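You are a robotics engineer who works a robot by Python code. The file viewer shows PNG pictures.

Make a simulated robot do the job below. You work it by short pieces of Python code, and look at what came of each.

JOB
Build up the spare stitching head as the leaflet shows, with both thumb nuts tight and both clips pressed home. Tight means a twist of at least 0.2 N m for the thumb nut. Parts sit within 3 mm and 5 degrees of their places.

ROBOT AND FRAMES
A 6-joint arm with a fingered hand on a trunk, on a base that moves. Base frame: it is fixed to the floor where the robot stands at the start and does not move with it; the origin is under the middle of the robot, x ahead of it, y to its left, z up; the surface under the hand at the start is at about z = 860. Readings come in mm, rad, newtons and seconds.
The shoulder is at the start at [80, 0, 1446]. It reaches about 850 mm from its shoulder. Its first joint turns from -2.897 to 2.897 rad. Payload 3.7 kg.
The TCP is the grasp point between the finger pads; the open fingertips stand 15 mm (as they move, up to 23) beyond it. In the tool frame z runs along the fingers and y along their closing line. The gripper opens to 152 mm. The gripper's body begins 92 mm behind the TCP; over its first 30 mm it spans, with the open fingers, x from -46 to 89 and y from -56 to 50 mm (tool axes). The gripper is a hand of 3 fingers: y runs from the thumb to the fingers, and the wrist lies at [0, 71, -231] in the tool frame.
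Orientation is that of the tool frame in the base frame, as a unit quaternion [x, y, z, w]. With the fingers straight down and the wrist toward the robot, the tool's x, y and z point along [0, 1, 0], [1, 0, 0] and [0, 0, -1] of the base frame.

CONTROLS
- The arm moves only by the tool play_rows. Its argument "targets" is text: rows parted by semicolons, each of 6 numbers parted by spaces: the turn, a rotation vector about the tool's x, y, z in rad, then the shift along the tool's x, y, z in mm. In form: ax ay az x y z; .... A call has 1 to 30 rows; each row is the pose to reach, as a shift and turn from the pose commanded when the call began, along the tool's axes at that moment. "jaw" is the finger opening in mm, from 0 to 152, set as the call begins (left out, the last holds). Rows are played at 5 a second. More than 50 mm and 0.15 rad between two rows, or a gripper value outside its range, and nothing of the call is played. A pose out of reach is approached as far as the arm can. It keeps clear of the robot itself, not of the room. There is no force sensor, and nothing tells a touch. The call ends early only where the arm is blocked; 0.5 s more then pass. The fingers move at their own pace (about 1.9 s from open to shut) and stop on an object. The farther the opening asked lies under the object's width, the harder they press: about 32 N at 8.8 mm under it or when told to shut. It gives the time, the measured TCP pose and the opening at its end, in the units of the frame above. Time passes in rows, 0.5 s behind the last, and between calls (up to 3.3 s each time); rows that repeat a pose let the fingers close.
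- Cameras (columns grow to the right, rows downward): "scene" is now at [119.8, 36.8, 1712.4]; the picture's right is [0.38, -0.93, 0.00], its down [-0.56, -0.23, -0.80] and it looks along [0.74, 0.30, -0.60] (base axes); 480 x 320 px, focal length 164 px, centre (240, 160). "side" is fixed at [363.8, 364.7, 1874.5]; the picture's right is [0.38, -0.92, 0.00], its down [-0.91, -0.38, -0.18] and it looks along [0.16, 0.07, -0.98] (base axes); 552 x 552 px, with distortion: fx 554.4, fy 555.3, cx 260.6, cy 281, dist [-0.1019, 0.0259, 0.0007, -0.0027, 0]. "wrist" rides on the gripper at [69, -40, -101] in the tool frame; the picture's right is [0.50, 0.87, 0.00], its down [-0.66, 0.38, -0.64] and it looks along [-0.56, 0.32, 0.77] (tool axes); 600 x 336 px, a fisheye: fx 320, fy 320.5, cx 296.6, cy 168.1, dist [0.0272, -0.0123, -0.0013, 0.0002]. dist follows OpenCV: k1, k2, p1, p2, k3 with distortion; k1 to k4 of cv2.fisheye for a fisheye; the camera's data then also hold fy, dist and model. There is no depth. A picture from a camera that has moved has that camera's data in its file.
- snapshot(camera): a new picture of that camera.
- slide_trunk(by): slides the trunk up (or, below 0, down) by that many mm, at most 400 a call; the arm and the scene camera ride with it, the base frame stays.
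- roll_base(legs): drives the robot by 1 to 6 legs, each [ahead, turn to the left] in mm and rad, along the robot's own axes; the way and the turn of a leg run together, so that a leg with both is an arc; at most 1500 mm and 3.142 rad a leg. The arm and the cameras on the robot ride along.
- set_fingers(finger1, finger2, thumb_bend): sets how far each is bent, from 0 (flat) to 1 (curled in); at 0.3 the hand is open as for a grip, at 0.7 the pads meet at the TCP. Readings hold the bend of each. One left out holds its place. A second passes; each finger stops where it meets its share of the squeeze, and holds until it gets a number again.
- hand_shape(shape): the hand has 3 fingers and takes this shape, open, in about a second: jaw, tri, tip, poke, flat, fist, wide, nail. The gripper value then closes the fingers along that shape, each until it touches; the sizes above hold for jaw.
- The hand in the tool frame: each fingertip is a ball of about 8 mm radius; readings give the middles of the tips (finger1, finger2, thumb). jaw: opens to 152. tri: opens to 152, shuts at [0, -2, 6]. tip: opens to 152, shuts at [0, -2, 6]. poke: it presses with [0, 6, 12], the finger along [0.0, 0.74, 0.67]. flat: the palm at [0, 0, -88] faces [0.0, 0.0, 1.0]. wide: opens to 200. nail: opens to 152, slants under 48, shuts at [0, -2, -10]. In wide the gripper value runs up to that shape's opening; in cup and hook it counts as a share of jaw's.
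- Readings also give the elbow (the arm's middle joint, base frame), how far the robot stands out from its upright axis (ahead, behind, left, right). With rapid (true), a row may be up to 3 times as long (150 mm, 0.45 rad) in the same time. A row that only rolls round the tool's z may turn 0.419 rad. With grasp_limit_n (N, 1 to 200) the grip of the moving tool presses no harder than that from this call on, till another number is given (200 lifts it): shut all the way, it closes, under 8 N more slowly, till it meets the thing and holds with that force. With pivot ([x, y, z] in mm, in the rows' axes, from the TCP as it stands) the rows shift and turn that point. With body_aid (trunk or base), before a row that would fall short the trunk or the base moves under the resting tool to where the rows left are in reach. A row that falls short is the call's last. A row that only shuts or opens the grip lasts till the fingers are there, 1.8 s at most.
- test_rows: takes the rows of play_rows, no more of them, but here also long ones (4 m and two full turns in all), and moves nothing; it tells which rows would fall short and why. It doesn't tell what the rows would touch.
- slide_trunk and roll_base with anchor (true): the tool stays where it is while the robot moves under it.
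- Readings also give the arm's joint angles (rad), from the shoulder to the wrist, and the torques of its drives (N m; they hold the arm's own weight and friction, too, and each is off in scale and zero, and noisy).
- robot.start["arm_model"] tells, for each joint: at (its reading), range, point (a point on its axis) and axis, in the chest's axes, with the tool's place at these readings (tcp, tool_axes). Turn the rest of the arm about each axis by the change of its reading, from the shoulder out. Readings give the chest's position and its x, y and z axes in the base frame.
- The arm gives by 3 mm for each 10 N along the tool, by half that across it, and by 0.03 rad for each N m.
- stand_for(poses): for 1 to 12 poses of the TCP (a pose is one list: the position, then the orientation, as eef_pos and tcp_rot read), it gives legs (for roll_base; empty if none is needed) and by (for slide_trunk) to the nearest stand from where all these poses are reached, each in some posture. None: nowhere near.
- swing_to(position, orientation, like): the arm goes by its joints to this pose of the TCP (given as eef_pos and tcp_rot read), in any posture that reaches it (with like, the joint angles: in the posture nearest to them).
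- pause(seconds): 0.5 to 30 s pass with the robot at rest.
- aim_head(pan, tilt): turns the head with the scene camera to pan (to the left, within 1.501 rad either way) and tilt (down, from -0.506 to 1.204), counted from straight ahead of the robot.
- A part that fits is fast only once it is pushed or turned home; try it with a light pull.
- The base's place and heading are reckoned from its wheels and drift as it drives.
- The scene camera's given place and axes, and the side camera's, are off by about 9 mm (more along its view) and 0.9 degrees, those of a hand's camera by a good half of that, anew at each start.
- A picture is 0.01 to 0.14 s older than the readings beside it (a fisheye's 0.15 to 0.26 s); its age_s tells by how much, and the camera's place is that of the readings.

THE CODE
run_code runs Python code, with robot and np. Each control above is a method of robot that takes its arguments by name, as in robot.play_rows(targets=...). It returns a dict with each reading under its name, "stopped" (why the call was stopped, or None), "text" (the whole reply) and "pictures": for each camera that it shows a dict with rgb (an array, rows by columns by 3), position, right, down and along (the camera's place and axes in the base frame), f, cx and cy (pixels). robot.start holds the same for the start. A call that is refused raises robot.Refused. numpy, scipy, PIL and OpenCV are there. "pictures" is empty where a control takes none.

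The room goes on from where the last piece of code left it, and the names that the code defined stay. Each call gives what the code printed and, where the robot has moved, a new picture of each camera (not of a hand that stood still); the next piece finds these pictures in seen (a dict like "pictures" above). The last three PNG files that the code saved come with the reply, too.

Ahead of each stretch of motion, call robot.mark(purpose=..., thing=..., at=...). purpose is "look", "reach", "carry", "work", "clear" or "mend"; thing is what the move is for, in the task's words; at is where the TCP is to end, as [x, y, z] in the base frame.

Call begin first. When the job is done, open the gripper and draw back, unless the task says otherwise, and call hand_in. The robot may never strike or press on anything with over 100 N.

Request:
begin()

```text
The code runs in /workdir/runs/start0.
time_s: 0.0
eef_pos: [536.6, 35.2, 924.0]
tcp_rot: [0.707, 0.707, 0.0, 0.0]
finger_gap: 151.8
shape: jaw
bend: [0.3, 0.3, 0.3]
fingertips: [[72.7, 42.6, 6.5], [-73.2, 42.4, 6.0], [0.6, -83.9, 5.8]]
joint angles: [-0.068, 0.876, 0.0, 0.438, 0.047, -2.011, 0.072]
joint torques: [-0.92, 17.57, -0.8, 4.01, 0.1, -0.59, -0.03]
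elbow: [362.1, 20.3, 1252.2]
trunk travel left (down, up): [-806.0, 34.0]
robot x, y, heading: [0.9, -2.4, 0.002]
stands out: [660.0, 268.0, 304.0, 304.0]
chest position: [1.1, 0.2, 1445.8]
chest axes: [[1.0, 0.0, 0.0], [0.0, 1.0, 0.0], [0.0, 0.0, 1.0]]
head pan, tilt: [0.389, 0.649]
at 0 s; pictures: scene, wrist, side
```

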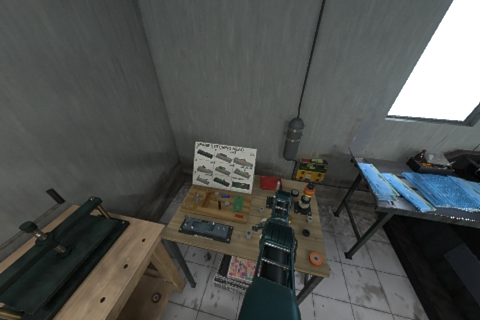

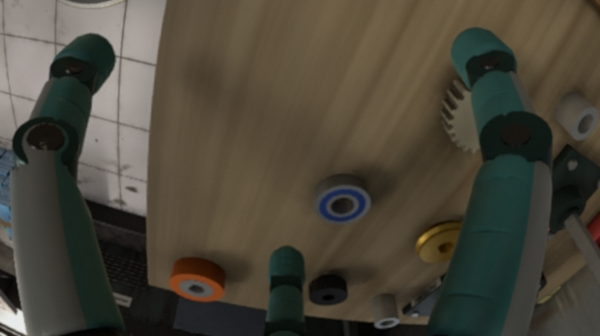

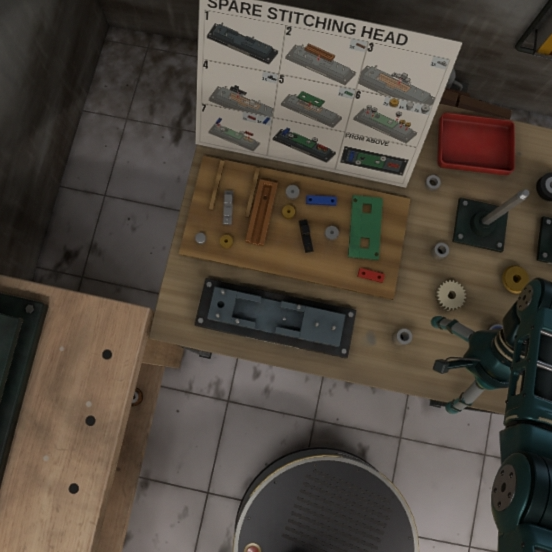

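```python
import numpy as np, cv2
from PIL import Image
print(robot.start.keys())
for k,v in robot.start.items():
    if k not in ('pictures',): print(k, v)
for k,p in robot.start['pictures'].items():
    print(k, {a:(b if a!='rgb' else b.shape) for a,b in p.items()})
P=robot.start['pictures']
def crop(rgb,x0,y0,x1,y1,s,name,interp=Image.LANCZOS):
    im=Image.fromarray(np.asarray(rgb).astype(np.uint8)).crop((x0,y0,x1,y1)).resize((int((x1-x0)*s),int((y1-y0)*s)),interp); im.save(name); return im
crop(P['side']['rgb'],185,0,475,200,5,'a.png')
crop(P['side']['rgb'],170,140,430,370,5,'b.png')
crop(P['scene']['rgb'],150,130,350,290,6,'c.png')
```

```text
dict_keys(['stopped', 'text', 'time_s', 'eef_pos', 'tcp_rot', 'finger_gap', 'shape', 'bend', 'fingertips', 'joint angles', 'joint torques', 'elbow', 'trunk travel left (down, up)', 'robot x, y, heading', 'stands out', 'chest position', 'chest axes', 'head pan, tilt', 'pictures', 'arm_model'])
stopped None
text time_s: 0.0
eef_pos: [536.6, 35.2, 924.0]
tcp_rot: [0.707, 0.707, 0.0, 0.0]
finger_gap: 151.8
shape: jaw
bend: [0.3, 0.3, 0.3]
fingertips: [[72.7, 42.6, 6.5], [-73.2, 42.4, 6.0], [0.6, -83.9, 5.8]]
joint angles: [-0.068, 0.876, 0.0, 0.438, 0.047, -2.011, 0.072]
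joint torques: [-0.92, 17.57, -0.8, 4.01, 0.1, -0.59, -0.03]
elbow: [362.1, 20.3, 1252.2]
trunk travel left (down, up): [-806.0, 34.0]
robot x, y, heading: [0.9, -2.4, 0.002]
stands out: [660.0, 268.0, 304.0, 304.0]
chest position: [1.1, 0.2, 1445.8]
chest axes: [[1.0, 0.0, 0.0], [0.0, 1.0, 0.0], [0.0, 0.0, 1.0]]
head pan, tilt: [0.389, 0.649]
time_s 0.0
eef_pos [536.6, 35.2, 924.0]
tcp_rot [0.707, 0.707, 0.0, 0.0]
finger_gap 151.8
shape jaw
bend [0.3, 0.3, 0.3]
fingertips [[72.7, 42.6, 6.5], [-73.2, 42.4, 6.0], [0.6, -83.9, 5.8]]
joint angles [-0.068, 0.876, 0.0, 0.438, 0.047, -2.011, 0.072]
joint torques [-0.92, 17.57, -0.8, 4.01, 0.1, -0.59, -0.03]
elbow [362.1, 20.3, 1252.2]
trunk travel left (down, up) [-806.0, 34.0]
robot x, y, heading [0.9, -2.4, 0.002]
stands out [660.0, 268.0, 304.0, 304.0]
chest position [1.1, 0.2, 1445.8]
chest axes [[1.0, 0.0, 0.0], [0.0, 1.0, 0.0], [0.0, 0.0, 1.0]]
head pan, tilt [0.389, 0.649]
arm_model {'at': [-0.06737, 0.87528, 0.0, 0.43808, 0.04782, -2.0101, 0.07208], 'range': [[-2.86234, 2.86234], [-1.15192, 2.16421], [0.0, 0.0], [0.03491, 2.56563], [-2.86234, 2.86234], [-2.00713, 0.95993], [-3.00197, 3.00197]], 'point': [[79.9, 0.0, 98.3], [79.9, 0.0, 0.1], [158.4, 5.3, -65.5], [363.8, 19.1, -191.7], [435.7, 24.0, -246.9], [607.4, 35.6, -292.2], [562.4, 35.6, -345.8]], 'axis': [[0.0, 0.0, -1.0], [0.0673, -0.9977, 0.0], [0.0, 0.0, 0.0], [0.0673, -0.9977, 0.0], [0.9649, 0.0651, -0.2545], [0.0551, -0.9974, -0.0463], [-0.6428, 0.0001, -0.7661]], 'slides': [False, False, False, False, False, False, False], 'tcp': [536.7, 35.6, -522.8], 'tool_axes': [[0.0, 1.0, 0.0001], [1.0, 0.0, 0.0], [0.0, 0.0001, -1.0]]}
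scene {'position': array([ 119.8,   36.8, 1712.4]), 'right': array([ 0.3787, -0.9255,  0.    ]), 'down': array([-0.5597, -0.2291, -0.7964]), 'along': array([ 0.737 ,  0.3016, -0.6048]), 'f': 163.6, 'cx': 240.0, 'cy': 160.0, 'age_s': 0.037, 'rgb': (320, 480, 3)}
wrist {'position': array([ 496.7,  105.1, 1023.2]), 'right': array([ 0.8655,  0.5009, -0.    ]), 'down': array([ 0.3834, -0.6624,  0.6436]), 'along': array([ 0.3223, -0.557 , -0.7653]), 'f': 320.0, 'cx': 296.6, 'cy': 168.1, 'fy': 320.5, 'dist': array([ 0.0272, -0.0123, -0.0013,  0.0002]), 'model': 'fisheye', 'age_s': 0.184, 'rgb': (336, 600, 3)}
side {'position': array([ 363.8,  364.7, 1874.5]), 'right': array([ 0.3832, -0.9237,  0.    ]), 'down': array([-0.9092, -0.3771, -0.1767]), 'along': array([ 0.1632,  0.0677, -0.9843]), 'f': 554.4, 'cx': 260.6, 'cy': 281.0, 'fy': 555.3, 'dist': array([-0.1019,  0.0259,  0.0007, -0.0027,  0.    ]), 'model': 'radial', 'age_s': 0.062, 'rgb': (552, 552, 3)}
at 0 s; pictures: a.png, b.png, c.png
```

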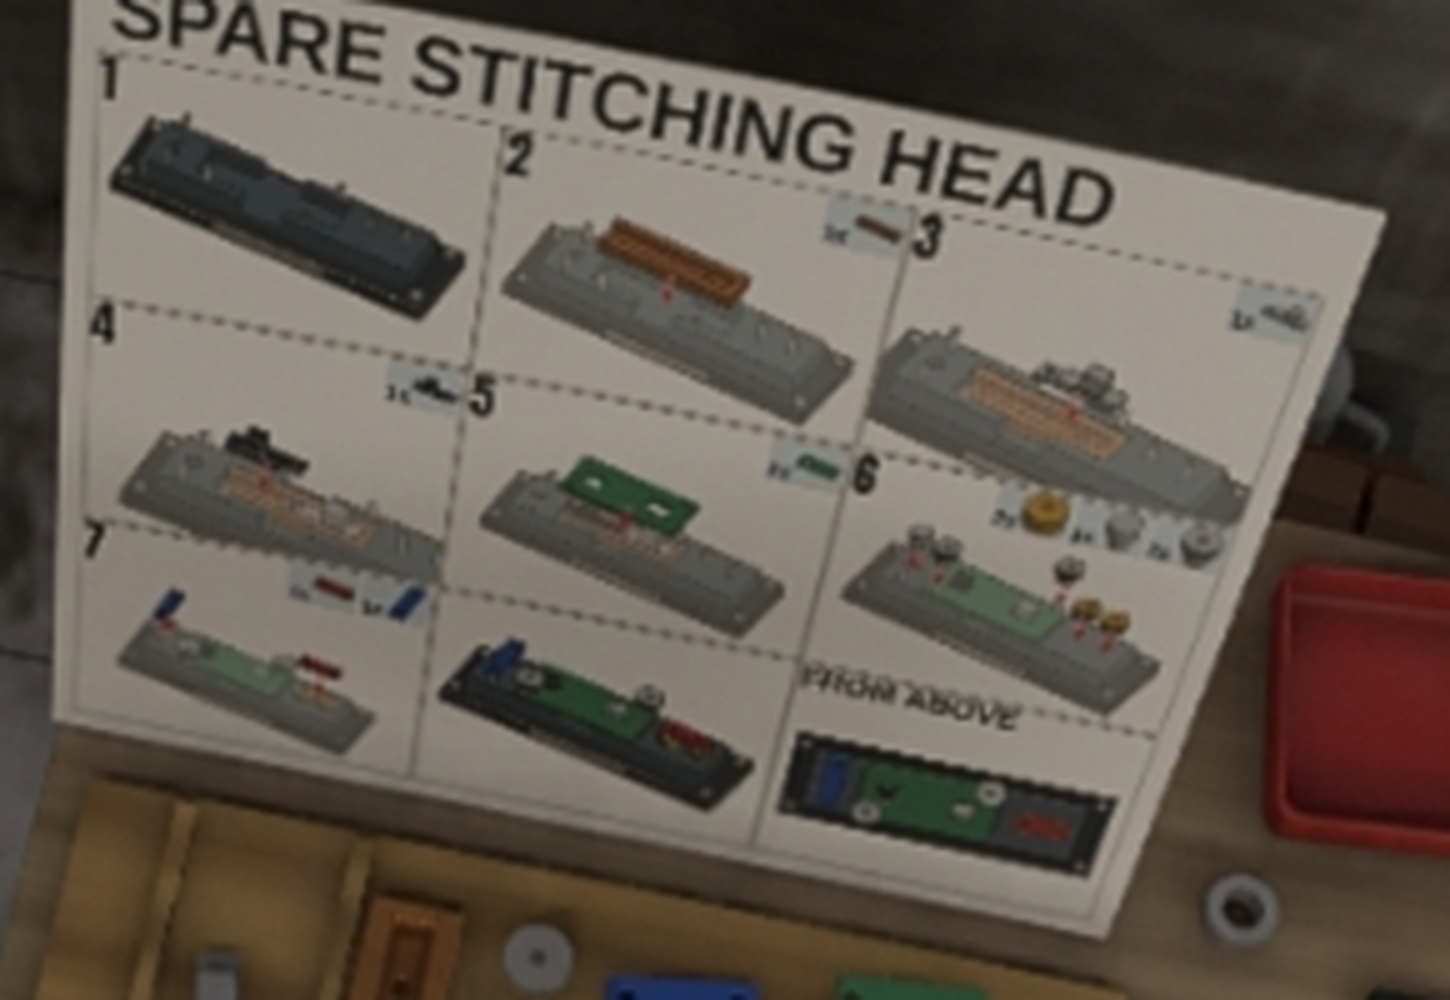

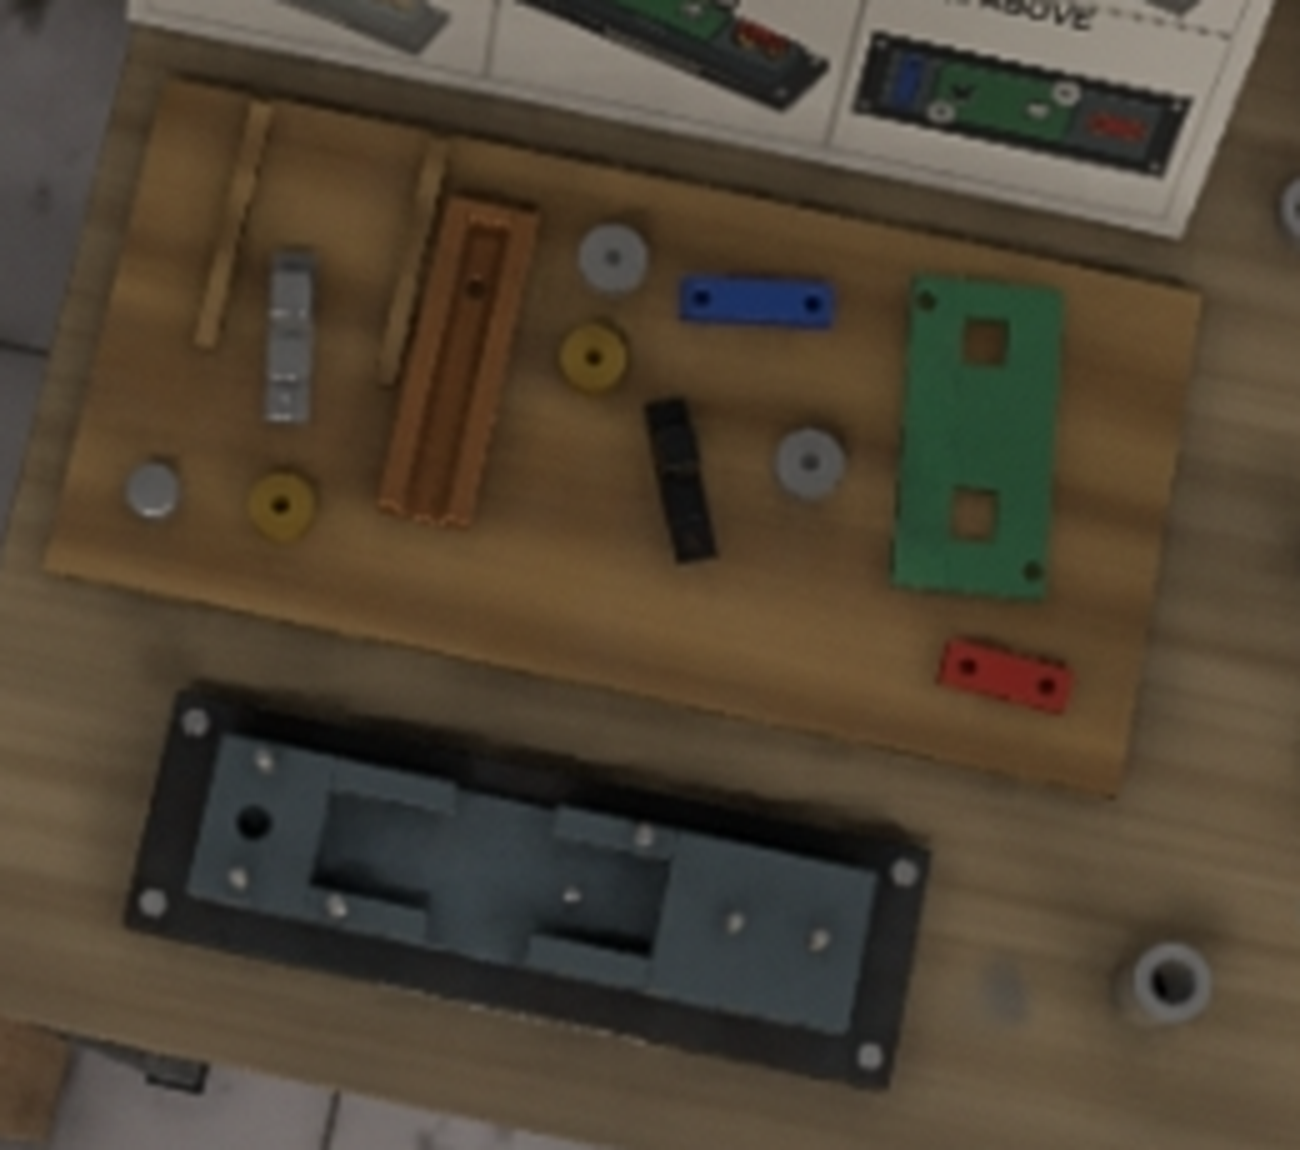

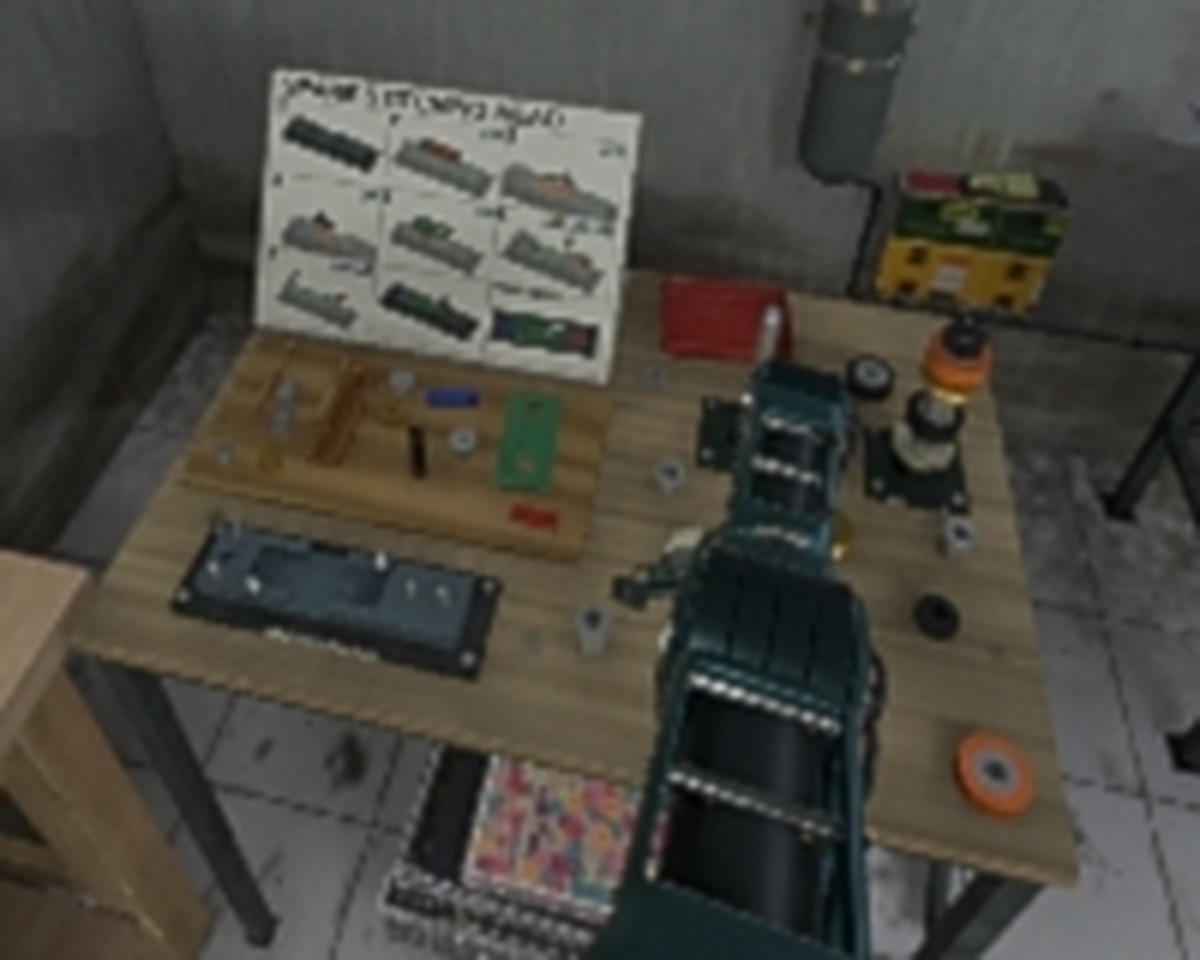

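```python
from scipy.spatial.transform import Rotation as Rot
from scipy.optimize import least_squares
import pickle, os
np.set_printoptions(precision=2,suppress=True,linewidth=160)
def camR(p): 
    R=np.array([p['right'],p['down'],p['along']],float).T
    u,s,vt=np.linalg.svd(R); return u@vt
def Kmat(p): return np.array([[p['f'],0,p['cx']],[0,p.get('fy',p['f']),p['cy']],[0,0,1.]])
def proj_c(p,Xc):
    Xc=np.atleast_2d(Xc).astype(float); m=p.get('model')
    fx=p['f'];fy=p.get('fy',fx)
    if m=='fisheye':
        r=np.hypot(Xc[:,0],Xc[:,1]); th=np.arctan2(r,Xc[:,2]); k=p['dist']
        td=th*(1+k[0]*th**2+k[1]*th**4+k[2]*th**6+k[3]*th**8); s=td/np.maximum(r,1e-9)
        return np.c_[fx*s*Xc[:,0]+p['cx'],fy*s*Xc[:,1]+p['cy']]
    x=Xc[:,0]/Xc[:,2];y=Xc[:,1]/Xc[:,2]
    if m=='radial':
        k1,k2,p1,p2,k3=p['dist'];r2=x*x+y*y;f=1+k1*r2+k2*r2**2+k3*r2**3
        x,y=x*f+2*p1*x*y+p2*(r2+2*x*x), y*f+p1*(r2+2*y*y)+2*p2*x*y
    return np.c_[fx*x+p['cx'],fy*y+p['cy']]
def proj(p,X): return proj_c(p,(np.atleast_2d(X)-p['position'])@camR(p))
def ray_c(p,uv):
    uv=np.atleast_2d(uv).astype(float);m=p.get('model');fx=p['f'];fy=p.get('fy',fx)
    x=(uv[:,0]-p['cx'])/fx;y=(uv[:,1]-p['cy'])/fy
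    if m=='fisheye':
        td=np.hypot(x,y);th=td.copy();k=p['dist']
        for i in range(20): th=td/(1+k[0]*th**2+k[1]*th**4+k[2]*th**6+k[3]*th**8)
        s=np.sin(th)/np.maximum(td,1e-12); return np.c_[s*x,s*y,np.cos(th)]
    if m=='radial':
        n=cv2.undistortPoints(uv.reshape(-1,1,2),Kmat(p),np.array(p['dist'],float)).reshape(-1,2);x,y=n[:,0],n[:,1]
    d=np.c_[x,y,np.ones_like(x)];return d/np.linalg.norm(d,axis=1)[:,None]
def ray(p,uv): return ray_c(p,uv)@camR(p).T
def onz(p,uv,z):
    d=ray(p,uv);t=(z-p['position'][2])/d[:,2];return p['position']+d*np.reshape(t,(-1,1))
def tri(obs):
    A=np.zeros((3,3));b=np.zeros(3)
    for p,uv in obs:
        d=ray(p,uv)[0];M=np.eye(3)-np.outer(d,d);A+=M;b+=M@p['position']
    X=np.linalg.solve(A,b);return X,[ (proj(p,X)[0]-uv) for p,uv in obs]
S0=P['side'];C0=P['scene'];W0=P['wrist']
def sb(x,y): return np.array([170+x/5-0.5,140+y/5-0.5])
def sa(x,y): return np.array([185+x/5-0.5,y/5-0.5])
def sc(x,y): return np.array([150+x/6-0.5,130+y/6-0.5])
for n,a,b in [('red',sb(1005,675),sc(535,517)),('blue',sb(757,302),sc(452,397)),('nut1',sb(613,258),sc(401,380)),('nut2',sb(810,462),sc(461,440)),('screw',sb(870,1056),sc(468,658)),('screw2',sb(153,902),sc(183,596)),
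   ('lfTR',sa(1385,212),sc(641,115)),('lfBR',sa(1108,938),sc(608,384)),('lfBL',sa(52,720),sc(254,325))]:
    print(n,tri([(S0,a),(C0,b)]))
pts=dict(chanA=(493,205),chanB=(423,520),grayA=(293,255),grayB=(286,420),blackA=(664,400),blackB=(697,560),green=(978,438),red=(1005,675),blue=(757,302),nut1=(613,258),nut2=(810,462),y1=(593,357),y2=(281,505),pin=(153,490),
 s1=(195,722),s2=(153,902),s3=(904,872),s4=(870,1056),hole=(253,822),pA=(264,761),pB=(238,878),st1=(336,906),st2=(645,835),pc=(572,895),r1=(735,922),r2=(819,939))
for k,v in pts.items(): print(k,onz(S0,sb(*v),875)[0])
def ortho(p,c,ang,w,h,z,s=4,interp=cv2.INTER_CUBIC):
    # top view: columns along u (angle ang), rows along -v
    u=np.array([np.cos(ang),np.sin(ang),0]);v=np.array([-np.sin(ang),np.cos(ang),0])
    xs=(np.arange(int(w*s))+.5)/s-w/2;ys=h/2-(np.arange(int(h*s))+.5)/s
    G=np.array([c[0],c[1],z])+xs[None,:,None]*u+ys[:,None,None]*v
    uv=proj(p,G.reshape(-1,3)).reshape(G.shape[0],G.shape[1],2).astype(np.float32)
    return cv2.remap(np.asarray(p['rgb']).astype(np.uint8),uv[...,0],uv[...,1],interp)
im=ortho(S0,(450,350),-np.pi/2,1000,1000,860,1.2);Image.fromarray(im).save('a.png')
```

```text
red (array([613.11, 251.38, 910.8 ]), [array([ 2.51, -1.17]), array([-0.78,  0.43])])
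blue (array([704.84, 383.06, 920.77]), [array([ 2.69, -1.33]), array([-0.78,  0.4 ])])
nut1 (array([695.53, 436.34, 933.9 ]), [array([ 2.63, -1.33]), array([-0.78,  0.38])])
nut2 (array([652.  , 344.98, 932.66]), [array([ 2.13, -1.05]), array([-0.64,  0.34])])
screw (array([467.77, 249.19, 917.21]), [array([ 2.04, -1.02]), array([-0.73,  0.41])])
screw2 (array([422.2 , 498.29, 920.41]), [array([ 2.05, -1.18]), array([-0.8 ,  0.36])])
lfTR (array([ 939.77,  269.98, 1151.97]), [array([ 4.91, -2.35]), array([-1.04,  0.67])])
lfBR (array([797.62, 244.69, 901.72]), [array([ 3.11, -1.39]), array([-0.84,  0.47])])
lfBL (array([719.49, 639.39, 914.11]), [array([ 2.35, -1.24]), array([-0.71,  0.29])])
chanA [713.99 494.44 875.  ]
chanB [590.09 471.61 875.  ]
grayA [666.49 556.77 875.  ]
grayB [605.96 533.7  875.  ]
blackA [667.44 406.03 875.  ]
blackB [615.02 372.02 875.  ]
green [699.38 291.63 875.  ]
red [618.52 250.73 875.  ]
blue [716.77 387.7  875.  ]
nut1 [711.91 444.44 875.  ]
nut2 [666.21 346.73 875.  ]
y1 [672.74 436.87 875.  ]
y2 [575.18 522.54 875.  ]
pin [562.26 568.82 875.  ]
s1 [488.02 519.47 875.  ]
s2 [421.59 507.23 875.  ]
s3 [536.02 259.39 875.  ]
s4 [469.24 246.85 875.  ]
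hole [462.3  485.28 875.  ]
pA [484.44 490.43 875.  ]
pB [441.42 482.24 875.  ]
st1 [445.68 445.46 875.  ]
st2 [512.5  351.75 875.  ]
pc [482.07 368.06 875.  ]
r1 [495.56 309.76 875.  ]
r2 [501.47 279.27 875.  ]
at 0 s; pictures: a.png
```

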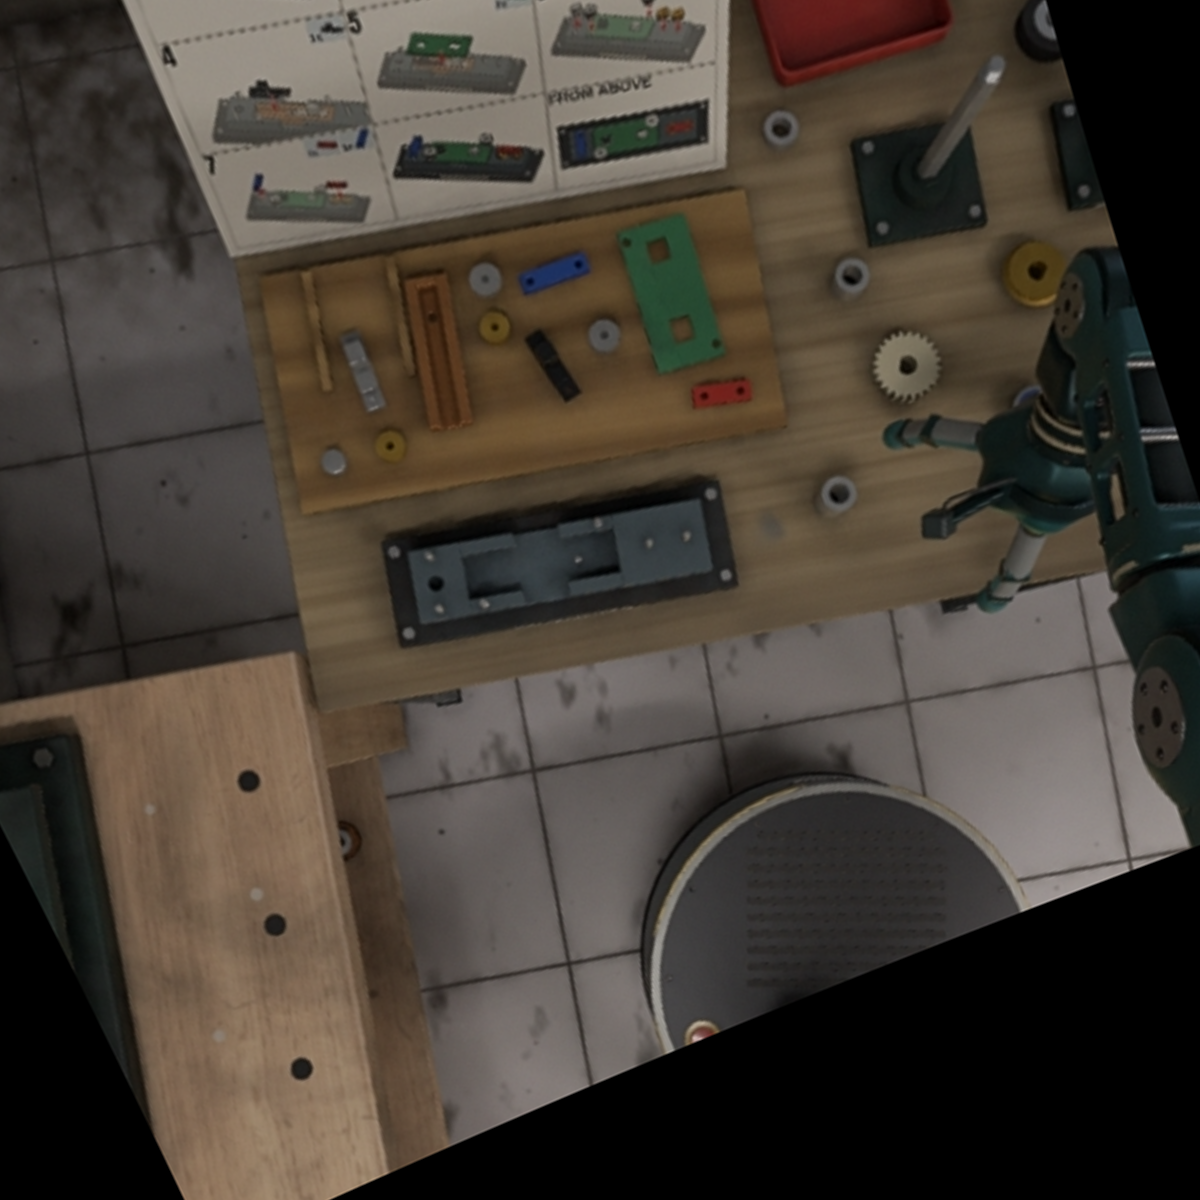

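```python
AM=robot.start['arm_model']
q_at=np.array(AM['at']);Jp=np.array(AM['point']);Ja=np.array(AM['axis']);Jr=np.array(AM['range'])
tcp0=np.array(AM['tcp']);TA0=np.array(AM['tool_axes']).T
IDX=[0,1,3,4,5,6]
def rotm(a,t):
    a=a/np.linalg.norm(a);K=np.array([[0,-a[2],a[1]],[a[2],0,-a[0]],[-a[1],a[0],0]]);return np.eye(3)+np.sin(t)*K+(1-np.cos(t))*K@K
def fk(q,full=False):
    R=np.eye(3);t=np.zeros(3);pts=[];axs=[]
    for i in IDX:
        pts.append(R@Jp[i]+t);axs.append(R@Ja[i]/np.linalg.norm(Ja[i]))
        Ri=rotm(Ja[i],q[i]-q_at[i]);ti=Jp[i]-Ri@Jp[i]
        t=R@ti+t;R=R@Ri
    if full: return R@tcp0+t,R@TA0,np.array(pts),np.array(axs)
    return R@tcp0+t,R@TA0
def ik(p,Rt,q0,it=60):
    q=np.array(q0,float)
    for k in range(it):
        x,R,pts,axs=fk(q,True)
        e=np.r_[(p-x)/200,Rot.from_matrix(Rt@R.T).as_rotvec()]
        if np.linalg.norm(e)<1e-4: break
        J=np.vstack([np.cross(axs,x-pts).T/200,axs.T])
        dq=J.T@np.linalg.solve(J@J.T+1e-4*np.eye(6),e)
        m=np.abs(dq).max()
        if m>0.4:dq*=0.4/m
        q[IDX]+=dq
    return q,np.linalg.norm(e)
def margin(q): return np.minimum(q-Jr[:,0],Jr[:,1]-q)[IDX].min()
RD=np.array([[0,1,0],[1,0,0],[0,0,-1.]]).T
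def Rz(a): return rotm(np.array([0,0,1.]),a)
def Rdown(yaw): return Rz(yaw)@RD   # yaw = direction of tool y in the base frame
def scan(pt,base,chz):
    bx,by,h=base;pl=Rz(-h)@(np.array(pt)-[bx,by,chz]);out={}
    for sgn in (1,-1):
        q=q_at.copy();q[0]=-np.arctan2(pl[1],pl[0]-80)
        for yd in range(0,sgn*200,sgn*10):
            q,e=ik(pl,Rz(-h)@Rdown(np.radians(yd)),q)
            out[yd]=(e<1e-3 and margin(q)>0.03)
    return ''.join('#' if out[y] else '.' for y in sorted(out))
tp=dict(chan=(652,483,885),gray=(636,545,885),green=(699,292,880),blue=(717,388,880),nut1=(712,444,885),pin=(562,569,885),red=(618,251,880),mid=(478,400,900),st1=(446,445,915),st2=(512,352,915),hole=(462,485,905),r=(498,295,905))
for base,chz in [((120,230,0.3),1446),((150,230,0.3),1400),((150,230,0.3),1470),((100,230,0.3),1400)]:
    print(base,chz); print('       '+''.join('|' if y%90==0 else ' ' for y in range(-190,200,10)))
    for k,v in tp.items(): print('%-6s'%k,scan(v,base,chz))
poses=[list(v)+list(Rot.from_matrix(Rdown(np.radians(100))).as_quat()) for v in tp.values()]
print(robot.stand_for(poses=poses))
```

```text
(120, 230, 0.3) 1446
        |        |        |        |        | 
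chan   .....########...................#######
gray   ..................................#####
green  ..........#..................########..
blue   .................................#####.
nut1   ....#####.........................#####
pin    ......##########.......................
red    ..#############.........#############..
mid    .....#########................#########
st1    ......#########.................#######
st2    ....#########.................########.
hole   ......##########...............########
r      ...#########.................#########.
(150, 230, 0.3) 1400
        |        |        |        |        | 
chan   .......................................
gray   ................#......................
green  ................#......##############..
blue   ............................#..........
nut1   ....#########..........................
pin    .......###########...........##########
red    ..##########...............##########..
mid    .....########...................#######
st1    ......########...................######
st2    ....########...................########
hole   .......########..................######
r      ...########...................########.
(150, 230, 0.3) 1470
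        |        |        |        |        | 
chan   .....#########.........................
gray   ......#######..........................
green  ...#########................#########..
blue   ....######.............................
nut1   .................................#.....
pin    ......###########.............#........
red    ..#############.........#############..
mid    .....##########...............#########
st1    ......##########................#######
st2    ....##########...............##########
hole   .......##########..............########
r      ...##########...............##########.
(100, 230, 0.3) 1400
        |        |        |        |        | 
chan   .....########..........................
gray   .......................................
green  ...########.................#########..
blue   ....######......................######.
nut1   .................................######
pin    .............................#.........
red    ..###########.............###########..
mid    .....########..................########
st1    ......########...................######
st2    ....########..................########.
hole   ......#########.................#######
r      ...########...................#######..
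{'stopped': None, 'text': 'legs: [[0.0, 0.927], [1125.0, 0.0], [0.0, -1.974]]\nby: -200.0', 'legs': [[0.0, 0.927], [1125.0, 0.0], [0.0, -1.974]], 'by': -200.0, 'pictures': {}}
at 0 s; pictures: scene, wrist, side
```

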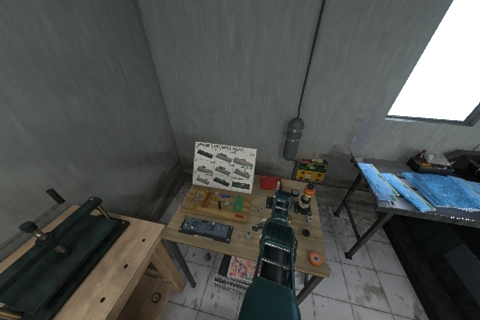

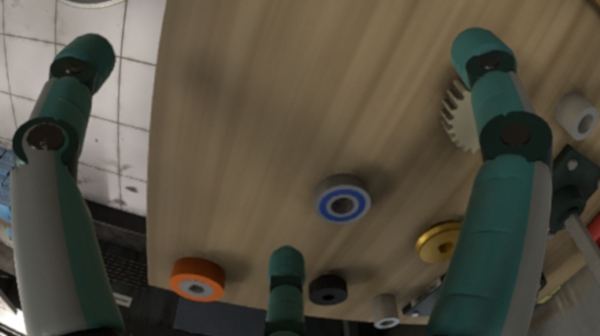

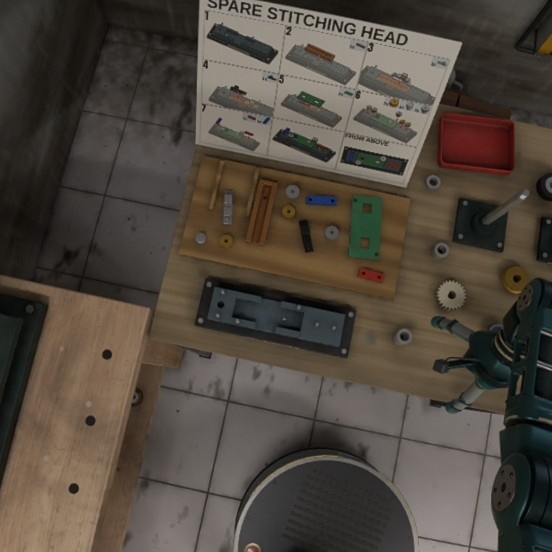

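```python
# zero-yaw planar description
q0=q_at.copy();q0[0]=0;q0[4]=0;q0[6]=0
_,R00,pts0,axs0=fk(q0,True)
print(pts0,axs0,R00)
SH=pts0[1].copy();L1=np.linalg.norm(pts0[2]-SH);L2=np.linalg.norm(pts0[4]-pts0[2])
a1_0=np.arctan2(-(pts0[2]-SH)[2],(pts0[2]-SH)[0]);a2_0=np.arctan2(-(pts0[4]-pts0[2])[2],(pts0[4]-pts0[2])[0])
WT=TA0.T@(Jp[5]-tcp0);A7=TA0.T@Ja[6];A7/=np.linalg.norm(A7);print(L1,L2,a1_0,a2_0,WT,A7)
def ika(p,Rt):
    w=p+Rt@WT-SH;az=np.arctan2(w[1],w[0]);h=np.hypot(w[0],w[1]);D=np.hypot(h,w[2])
    if D>L1+L2-0.01: return None
    lp=np.arctan2(-w[2],h);b1=np.arccos((L1**2+D**2-L2**2)/(2*L1*D));b2=np.arccos(np.clip((L2**2+D**2-L1**2)/(2*L2*D),-1,1))
    a1=lp+b1;a2=lp-b2
    q=q0.copy();q[0]=-az;q[1]=q0[1]+SG2*(a1-a1_0);q[3]=q0[3]+((a1-a2)-(a1_0-a2_0))
    Ra=Rz(az)@rotm(np.array([0,1.,0]),a2-a2_0)
    f=Ra@axs0[3];n=Ra@axs0[4];a=Rt@A7
    b=np.arccos(np.clip(f@a,-1,1));n2=-np.cross(f,a);n2/=np.linalg.norm(n2)+1e-12
    q[4]=np.arctan2(np.cross(n,n2)@f,n@n2);q[5]=-b
    Rw=rotm(n2,q[5]-q0[5])@rotm(f,q[4])@Ra@R00
    rv=Rot.from_matrix(Rt@Rw.T).as_rotvec();q[6]=rv@a
    return q
for SG2 in (1,-1):
    q=ika(tcp0,TA0);print(SG2,q,q_at,fk(q)[0])
```

```text
[[  79.9     0.     98.3 ]
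 [  79.9     0.      0.1 ]
 [ 364.44   -0.06 -191.7 ]
 [ 436.51   -0.01 -246.9 ]
 [ 608.6     0.01 -292.2 ]
 [ 563.68    0.01 -345.87]] [[ 0.    0.   -1.  ]
 [-0.   -1.    0.  ]
 [-0.   -1.    0.  ]
 [ 0.97 -0.   -0.25]
 [-0.   -1.   -0.  ]
 [-0.64  0.   -0.77]] [[-0.  1.  0.]
 [ 1.  0.  0.]
 [ 0.  0. -1.]]
343.14903467735417 264.03316368355195 0.5931079080376034 0.3904847386473924 [   0.02   70.7  -230.6 ] [ 0.   -0.64  0.77]
1 [-0.07  0.88  0.    0.44  0.05 -2.01  0.07] [-0.07  0.88  0.    0.44  0.05 -2.01  0.07] [ 536.72   35.62 -522.8 ]
-1 [-0.07  0.88  0.    0.44  0.05 -2.01  0.07] [-0.07  0.88  0.    0.44  0.05 -2.01  0.07] [ 536.72   35.62 -522.81]
at 0 s; pictures: none, as the robot has not moved
```

```python
SG2=1
qt=np.array([0.3,1.2,0,1.1,1.0,-1.5,0.8]);x,R=fk(qt);print(ika(x,R))
def okq(q,m=0.03): return q is not None and margin(q)>m
YS=np.arange(-180,181,5)
print(' '*14+''.join('|' if y%45==0 else ' ' for y in YS))
for dz in (590,540,480,400,300):
    for d in (300,350,400,450,500,550,600,650):
        print('dz%4d d%4d  '%(dz,d),''.join('#' if okq(ika(np.array([80+d,0,-dz]),Rdown(np.radians(y)))) else '.' for y in YS))
```

```text
[ 0.3   0.55  0.    1.1   1.   -1.5   0.8 ]
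              |        |        |        |        |        |        |        |        |
dz 590 d 300   ..#####################...........................#####################..
dz 590 d 350   ..#######################.......................#######################..
dz 590 d 400   ..#############################...........#############################..
dz 590 d 450   ..######################........................#######################..
dz 590 d 500   ..##############.........................................##############..
dz 590 d 550   .#####.............................................................#####.
dz 590 d 600   .........................................................................
dz 590 d 650   .........................................................................
dz 540 d 300   ..##################.................................##################..
dz 540 d 350   ..###################...............................###################..
dz 540 d 400   ..#####################...........................#####################..
dz 540 d 450   ..############################.###########.############################..
dz 540 d 500   ..###################...............................###################..
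dz 540 d 550   ..###########...............................................###########..
dz 540 d 600   .........................................................................
dz 540 d 650   .........................................................................
dz 480 d 300   ..###############.......................................###############..
dz 480 d 350   ..################.....................................################..
dz 480 d 400   ..#################...................................#################..
dz 480 d 450   ..###################...............................###################..
dz 480 d 500   ..##########################.................##########################..
dz 480 d 550   ..################.....................................################..
dz 480 d 600   ..########.....................................................########..
dz 480 d 650   .........................................................................
dz 400 d 300   ...#########.................................................#########...
dz 400 d 350   ...##########...............................................##########...
dz 400 d 400   ...############...........................................############...
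dz 400 d 450   ...##############.......................................##############...
dz 400 d 500   ..#################...................................#################..
dz 400 d 550   ..#####################...........................#####################..
dz 400 d 600   ..#############...........................................#############..
dz 400 d 650   ..##.................................................................##..
dz 300 d 300   .........................................................................
dz 300 d 350   .........................................................................
dz 300 d 400   .........................................................................
dz 300 d 450   ...#######.....................................................#######...
dz 300 d 500   ...###########.............................................###########...
dz 300 d 550   ...###############.....................................###############...
dz 300 d 600   ...###############.....................................###############...
dz 300 d 650   ..########.....................................................########..
at 0 s; pictures: none, as the robot has not moved
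```

```python
SG2=-1
x,R=fk(qt);print(ika(x,R))
print(' '*14+''.join('|' if y%45==0 else ' ' for y in YS))
for dz in (595,570,540,480,400):
    for d in (300,350,375,400,425,450,475,500,525,550,575,600):
        print('dz%4d d%4d  '%(dz,d),''.join('#' if okq(ika(np.array([80+d,0,-dz]),Rdown(np.radians(y)))) else '.' for y in YS))
```

```text
[ 0.3  1.2  0.   1.1  1.  -1.5  0.8]
              |        |        |        |        |        |        |        |        |
dz 595 d 300   ..######################.........................######################..
dz 595 d 350   ..#######################.......................#######################..
dz 595 d 375   ..#########################...................#########################..
dz 595 d 400   ..#####################################################################..
dz 595 d 425   ..############################.............############################..
dz 595 d 450   ..######################.........................######################..
dz 595 d 475   ..#################...................................#################..
dz 595 d 500   ..#############...........................................#############..
dz 595 d 525   ..#########...................................................#########..
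dz 595 d 550   .####...............................................................####.
dz 595 d 575   .........................................................................
dz 595 d 600   .........................................................................
dz 570 d 300   ..####################.............................####################..
dz 570 d 350   ..#####################...........................#####################..
dz 570 d 375   ..######################.........................######################..
dz 570 d 400   ..########################.....................########################..
dz 570 d 425   ..#####################################################################..
dz 570 d 450   ..##########################.................##########################..
dz 570 d 475   ..####################.............................####################..
dz 570 d 500   ..################.....................................################..
dz 570 d 525   ..############.............................................############..
dz 570 d 550   ..########.....................................................########..
dz 570 d 575   .........................................................................
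dz 570 d 600   .........................................................................
dz 540 d 300   ..##################.................................##################..
dz 540 d 350   ..###################...............................###################..
dz 540 d 375   ..####################.............................####################..
dz 540 d 400   ..#####################...........................#####################..
dz 540 d 425   ..######################.........................######################..
dz 540 d 450   ..############################.###########.############################..
dz 540 d 475   ..########################.....................########################..
dz 540 d 500   ..###################...............................###################..
dz 540 d 525   ..###############.......................................###############..
dz 540 d 550   ..###########...............................................###########..
dz 540 d 575   ..######.........................................................######..
dz 540 d 600   .........................................................................
dz 480 d 300   ..###############.......................................###############..
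dz 480 d 350   ..################.....................................################..
dz 480 d 375   ..################.....................................################..
dz 480 d 400   ..#################...................................#################..
dz 480 d 425   ..##################.................................##################..
dz 480 d 450   ..###################...............................###################..
dz 480 d 475   ..#####################...........................#####################..
dz 480 d 500   ..##########################.................##########################..
dz 480 d 525   ..#####################...........................#####################..
dz 480 d 550   ..################.....................................################..
dz 480 d 575   ..############.............................................############..
dz 480 d 600   ..########.....................................................########..
dz 400 d 300   ...#########.................................................#########...
dz 400 d 350   ...##########...............................................##########...
dz 400 d 375   ...###########.............................................###########...
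dz 400 d 400   ...############...........................................############...
dz 400 d 425   ...#############.........................................#############...
dz 400 d 450   ...##############.......................................##############...
dz 400 d 475   ...###############.....................................###############...
dz 400 d 500   ..#################...................................#################..
dz 400 d 525   ..###################...............................###################..
dz 400 d 550   ..#####################...........................#####################..
dz 400 d 575   ..#################...................................#################..
dz 400 d 600   ..#############...........................................#############..
at 0 s; pictures: none, as the robot has not moved
```

```python
def ikw(pt,Rt,sh,chz,h=0.0):
    # sh: shoulder xy in the base frame
    pl=Rz(-h)@(np.array(pt,float)-[sh[0],sh[1],chz])+[SH[0],0,0]
    return ika(pl,Rz(-h)@Rt)
jobs=dict(chan=((652,483,890),10.4,(478,400,900),[-90]),
 gray=((636,545,890),20.9,(482,375,905),[-100.4,79.6]),
 black=((641,389,890),33,(473,428,905),[-112.5,67.5]),
 green=((699,292,888),17,(478,400,910),[-96.5,83.5]))
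CH=[1480,1450,1420,1390,1360,1330,1300]
def opts(sh,name,D):
    pk,ax,pl,_=jobs[name];out=[]
    for k in range(6):
        y=(ax+90+60*k+180)%360-180
        a=[(c,ikw(pk,Rdown(np.radians(y)),sh,c)) for c in CH];b=[(c,ikw(pl,Rdown(np.radians(y+D)),sh,c)) for c in CH]
        a=[(c,q) for c,q in a if okq(q)];b=[(c,q) for c,q in b if okq(q)]
        if a and b and np.sign(a[0][1][6])==np.sign(b[0][1][6]): out.append((round(y),round(y+D),(a[0][0],a[-1][0]),(b[0][0],b[-1][0])))
    return out
for sh in [(197,259),(170,284),(140,290),(210,215),(180,220),(220,150),(190,170),(240,100),(150,240)]:
    print(sh)
    for n in jobs:
        for D in jobs[n][3]: print('   ',n,D,opts(sh,n,D))
print(tri([(S0,np.array([150,309.])),(C0,np.array([165,226.]))]))
for z in (0,150,300): print(z,onz(C0,[sc(385,890),sc(600,950),sc(440,750),sc(262,942)],z))
```

```text
(197, 259)
    chan -90 []
    gray -100.4 []
    gray 79.6 [(111, 190, (1390, 1300), (1480, 1300)), (-129, -50, (1480, 1300), (1480, 1480))]
    black -112.5 []
    black 67.5 [(123, 190, (1480, 1300), (1480, 1300)), (-117, -50, (1480, 1300), (1480, 1450)), (63, 130, (1420, 1420), (1480, 1390))]
    green -96.5 []
    green 83.5 [(107, 190, (1450, 1300), (1480, 1300)), (-133, -50, (1480, 1300), (1480, 1480)), (47, 130, (1360, 1360), (1480, 1390))]
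(170, 284)
    chan -90 []
    gray -100.4 []
    gray 79.6 []
    black -112.5 []
    black 67.5 [(123, 190, (1480, 1300), (1480, 1300)), (-117, -50, (1480, 1300), (1480, 1480)), (63, 130, (1390, 1390), (1480, 1360))]
    green -96.5 []
    green 83.5 [(107, 190, (1420, 1300), (1480, 1360))]
(140, 290)
    chan -90 []
    gray -100.4 []
    gray 79.6 []
    black -112.5 []
    black 67.5 [(123, 190, (1480, 1300), (1480, 1300)), (-117, -50, (1480, 1300), (1480, 1480)), (63, 130, (1360, 1360), (1480, 1360))]
    green -96.5 []
    green 83.5 [(107, 190, (1390, 1300), (1480, 1450)), (-133, -50, (1420, 1300), (1480, 1480))]
(210, 215)
    chan -90 []
    gray -100.4 []
    gray 79.6 [(111, 190, (1330, 1300), (1480, 1300)), (-129, -50, (1480, 1300), (1480, 1480))]
    black -112.5 []
    black 67.5 [(123, 190, (1480, 1300), (1480, 1300)), (-117, -50, (1480, 1300), (1480, 1420)), (63, 130, (1420, 1420), (1480, 1420))]
    green -96.5 []
    green 83.5 [(107, 190, (1450, 1300), (1480, 1300)), (-133, -50, (1480, 1300), (1480, 1450))]
(180, 220)
    chan -90 []
    gray -100.4 []
    gray 79.6 [(-129, -50, (1450, 1300), (1480, 1480))]
    black -112.5 []
    black 67.5 [(123, 190, (1480, 1300), (1480, 1300)), (-117, -50, (1480, 1300), (1480, 1420))]
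    green -96.5 []
    green 83.5 [(107, 190, (1420, 1300), (1480, 1300)), (-133, -50, (1480, 1300), (1480, 1450))]
(220, 150)
    chan -90 []
    gray -100.4 []
    gray 79.6 [(-129, -50, (1450, 1390), (1480, 1420))]
    black -112.5 []
    black 67.5 [(123, 190, (1480, 1300), (1480, 1300)), (-117, -50, (1480, 1300), (1480, 1390))]
    green -96.5 []
    green 83.5 [(107, 190, (1450, 1300), (1480, 1300)), (-133, -50, (1480, 1300), (1480, 1390))]
(190, 170)
    chan -90 []
    gray -100.4 []
    gray 79.6 [(-129, -50, (1420, 1300), (1480, 1420))]
    black -112.5 []
    black 67.5 [(123, 190, (1450, 1300), (1480, 1300)), (-117, -50, (1480, 1300), (1480, 1390))]
    green -96.5 []
    green 83.5 [(107, 190, (1420, 1300), (1480, 1300)), (-133, -50, (1480, 1300), (1480, 1420))]
(240, 100)
    chan -90 []
    gray -100.4 []
    gray 79.6 []
    black -112.5 []
    black 67.5 [(123, 190, (1450, 1300), (1480, 1300)), (-117, -50, (1480, 1300), (1480, 1330))]
    green -96.5 [(-13, -110, (1360, 1360), (1480, 1300))]
    green 83.5 [(107, 190, (1420, 1300), (1480, 1300)), (-133, -50, (1480, 1300), (1480, 1360))]
(150, 240)
    chan -90 []
    gray -100.4 []
    gray 79.6 [(-129, -50, (1450, 1300), (1480, 1480))]
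    black -112.5 []
    black 67.5 [(123, 190, (1450, 1300), (1480, 1300)), (-117, -50, (1480, 1300), (1480, 1450))]
    green -96.5 []
    green 83.5 [(107, 190, (1390, 1300), (1480, 1300)), (-133, -50, (1450, 1300), (1480, 1450))]
(array([407.41, 587.58, 912.28]), [array([ 2.67, -1.53]), array([-1.07,  0.43])])
0 [[516.43 451.8    0.  ]
 [568.71 132.91   0.  ]
 [721.25 465.22   0.  ]
 [394.54 583.13   0.  ]]
150 [[481.68 415.45 150.  ]
 [529.39 124.49 150.  ]
 [668.56 427.69 150.  ]
 [370.47 535.27 150.  ]]
300 [[446.94 379.1  300.  ]
 [490.07 116.07 300.  ]
 [615.88 390.16 300.  ]
 [346.41 487.42 300.  ]]
at 0 s; pictures: none, as the robot has not moved
```

```python
from scipy.spatial.transform import Slerp
from scipy.interpolate import CubicSpline, PchipInterpolator
ST={'r':robot.start,'cp':np.array(robot.start['eef_pos']),'cR':Rot.from_quat(robot.start['tcp_rot']).as_matrix()}
SHOTS=[]
def pose(r=None):
    r=r or ST['r'];return np.array(r['eef_pos'],float),Rot.from_quat(r['tcp_rot']).as_matrix()
def chest(r=None):
    r=r or ST['r'];h=r['robot x, y, heading'][2];return np.array(r['chest position'],float),Rz(h)
def ikb(p,R,dz=0):
    c,Rc=chest();return ika(Rc.T@(np.array(p,float)-c-[0,0,dz]),Rc.T@R)
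def fkb(q):
    c,Rc=chest();x,R=fk(q);return Rc@x+c,Rc@R
def yawof(R): return np.degrees(np.arctan2(R[1,1],R[0,1]))
def tiltof(R): return np.degrees(np.arccos(np.clip(-R[2,2],-1,1)))
def show(r=None):
    r=r or ST['r'];p,R=pose(r)
    print('t',r['time_s'],'stopped',r['stopped'],'p',p,'yaw %.1f tilt %.1f'%(yawof(R),tiltof(R)),'err',p-ST['cp'],np.degrees(Rot.from_matrix(R@ST['cR'].T).as_rotvec()),'gap',r['finger_gap'],'bend',r['bend'],'tips',r['fingertips'],'q',r['joint angles'],'chest',r['chest position'])
def rows_of(path):
    p0,R0=ST['cp'],ST['cR'];out=[]
    for p,R in path:
        rv=Rot.from_matrix(R0.T@R).as_rotvec();s=R0.T@(np.array(p)-p0)
        out.append('%.5f %.5f %.5f %.2f %.2f %.2f'%(*rv,*s))
    return '; '.join(out)
def retime(dense,vmax=42,wmax=0.135,ease=2,end=None):
    # dense: list of (p,R) from the present pose; returns rows with eased ends
    end=ease if end is None else end
    c=[0]
    for (p,R),(p2,R2) in zip(dense[:-1],dense[1:]):
        c.append(c[-1]+max(np.linalg.norm(p2-p)/vmax,Rot.from_matrix(R.T@R2).magnitude()/wmax,1e-9))
    c=np.array(c);L=c[-1];n=1
    while True:
        w=np.minimum(1,np.minimum((np.arange(n)+1)/(ease+1),(n-np.arange(n))/(end+1)))
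        if w.sum()>=L-1e-6:break
        n+=1
    s=np.minimum(np.cumsum(w)/w.sum()*L,L)
    PP=np.array([d[0] for d in dense]);sl=Slerp(c,Rot.from_matrix(np.array([d[1] for d in dense])))
    return [(np.array([np.interp(t,c,PP[:,k]) for k in range(3)]),sl(t).as_matrix()) for t in s]
def dense_joint(qs,n=60):
    qa=ikb(ST['cp'],ST['cR'])
    if qa is None: qa=np.array(ST['r']['joint angles'])
    qs=np.array([qa]+list(qs));t=np.r_[0,np.cumsum(np.abs(np.diff(qs,axis=0)).max(1))]
    f=PchipInterpolator(t,qs);return [(ST['cp'],ST['cR'])]+[fkb(f(x)) for x in np.linspace(0,t[-1],n)[1:]]
def dense_cart(wps,n=120):
    W=[(ST['cp'],ST['cR'])]+[(np.array(p,float),R) for p,R in wps]
    t=np.r_[0,np.cumsum([max(np.linalg.norm(b[0]-a[0])/42,Rot.from_matrix(a[1].T@b[1]).magnitude()/0.135,1e-3) for a,b in zip(W[:-1],W[1:])])]
    f=PchipInterpolator(t,np.array([w[0] for w in W]));sl=Slerp(t,Rot.from_matrix(np.array([w[1] for w in W])))
    return [(f(x),sl(x).as_matrix()) for x in np.linspace(0,t[-1],n)]
def check(path,verbose=False):
    ms=[]
    for p,R in path:
        q=ikb(p,R);m=-9 if q is None else margin(q);ms.append(m)
        if verbose: print(p,'yaw %.0f tilt %.0f'%(yawof(R),tiltof(R)),q,'m %.2f'%m)
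    return min(ms)
def play(path,**kw):
    assert len(path)<=30,len(path)
    r=robot.play_rows(targets=rows_of(path),**kw);ST['r']=r;ST['cp'],ST['cR']=np.array(path[-1][0],float),path[-1][1]
    if r['stopped']: print('STOPPED',r['text'])
    return r
def sync(r): ST['r']=r;ST['cp'],ST['cR']=pose(r)
def shot(name,cam='wrist'):
    r=robot.snapshot(camera=cam);p=dict(r['pictures'][cam]);p['name']=name;p['cam']=cam
    p['read']={k:v for k,v in r.items() if k!='pictures'};p['last']={k:v for k,v in ST['r'].items() if k!='pictures'}
    SHOTS.append(p);pickle.dump(SHOTS,open('shots.pkl','wb'));return p
P1=(np.array([355,-141,1005.]),Rdown(np.radians(114)))
path=retime(dense_joint([ikb(*P1)]));print(len(path),check(path,True))
print(robot.test_rows(targets=rows_of(path))['text'])
r=robot.snapshot(camera='wrist');print(r.keys(),r['text'])
```

```text
[540.32  34.34 922.04] yaw 2 tilt 2 [-0.06  0.84  0.    0.52  0.04 -2.03  0.03] m -0.02
[546.97  32.38 918.86] yaw 5 tilt 5 [-0.04  0.81  0.    0.58  0.02 -2.02 -0.07] m -0.01
[554.89  28.89 915.82] yaw 11 tilt 10 [-0.02  0.76  0.    0.68 -0.01 -2.   -0.21] m 0.01
[560.13  24.68 914.61] yaw 17 tilt 14 [-0.    0.71  0.    0.78 -0.04 -1.98 -0.35] m 0.03
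[562.5   19.66 914.99] yaw 23 tilt 18 [ 0.02  0.66  0.    0.88 -0.08 -1.96 -0.5 ] m 0.04
[561.84  13.74 916.69] yaw 30 tilt 21 [ 0.04  0.61  0.    0.98 -0.11 -1.94 -0.64] m 0.06
[558.18   6.86 919.44] yaw 37 tilt 23 [ 0.06  0.56  0.    1.08 -0.14 -1.92 -0.79] m 0.08
[551.5   -1.09 923.03] yaw 45 tilt 25 [ 0.08  0.51  0.    1.18 -0.17 -1.9  -0.94] m 0.10
[541.92 -10.15 927.27] yaw 53 tilt 26 [ 0.1   0.46  0.    1.28 -0.2  -1.88 -1.09] m 0.12
[529.57 -20.4  932.08] yaw 61 tilt 26 [ 0.13  0.41  0.    1.39 -0.24 -1.86 -1.25] m 0.14
[514.66 -31.87 937.44] yaw 70 tilt 26 [ 0.15  0.35  0.    1.49 -0.27 -1.84 -1.4 ] m 0.16
[497.38 -44.59 943.41] yaw 78 tilt 24 [ 0.17  0.3   0.    1.6  -0.3  -1.82 -1.56] m 0.18
[477.98 -58.51 950.15] yaw 85 tilt 22 [ 0.19  0.25  0.    1.71 -0.34 -1.8  -1.71] m 0.20
[456.62 -73.57 957.89] yaw 92 tilt 19 [ 0.21  0.19  0.    1.81 -0.37 -1.78 -1.87] m 0.22
[433.52 -89.59 966.92] yaw 98 tilt 15 [ 0.24  0.14  0.    1.92 -0.41 -1.76 -2.02] m 0.24
[ 408.81 -106.39  977.57] yaw 104 tilt 11 [ 0.26  0.09  0.    2.03 -0.44 -1.74 -2.18] m 0.26
[ 382.6  -123.64  990.16] yaw 109 tilt 6 [ 0.28  0.03  0.    2.14 -0.47 -1.72 -2.34] m 0.29
[ 364.34 -135.22  999.78] yaw 112 tilt 2 [ 0.3  -0.    0.    2.21 -0.5  -1.71 -2.45] m 0.30
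[ 354.99 -140.99 1004.98] yaw 114 tilt 0 [ 0.31 -0.02  0.    2.25 -0.51 -1.7  -2.5 ] m 0.31
19 -0.023823269875614894
every row is in reach
fingertips at the last pose, as now bent (base frame): [[271.0, -132.0, 998.0], [405.0, -73.0, 998.0], [389.0, -217.0, 998.0]]
dict_keys(['stopped', 'text', 'taken', 'pictures']) taken
at 0 s; pictures: scene, wrist, side
```

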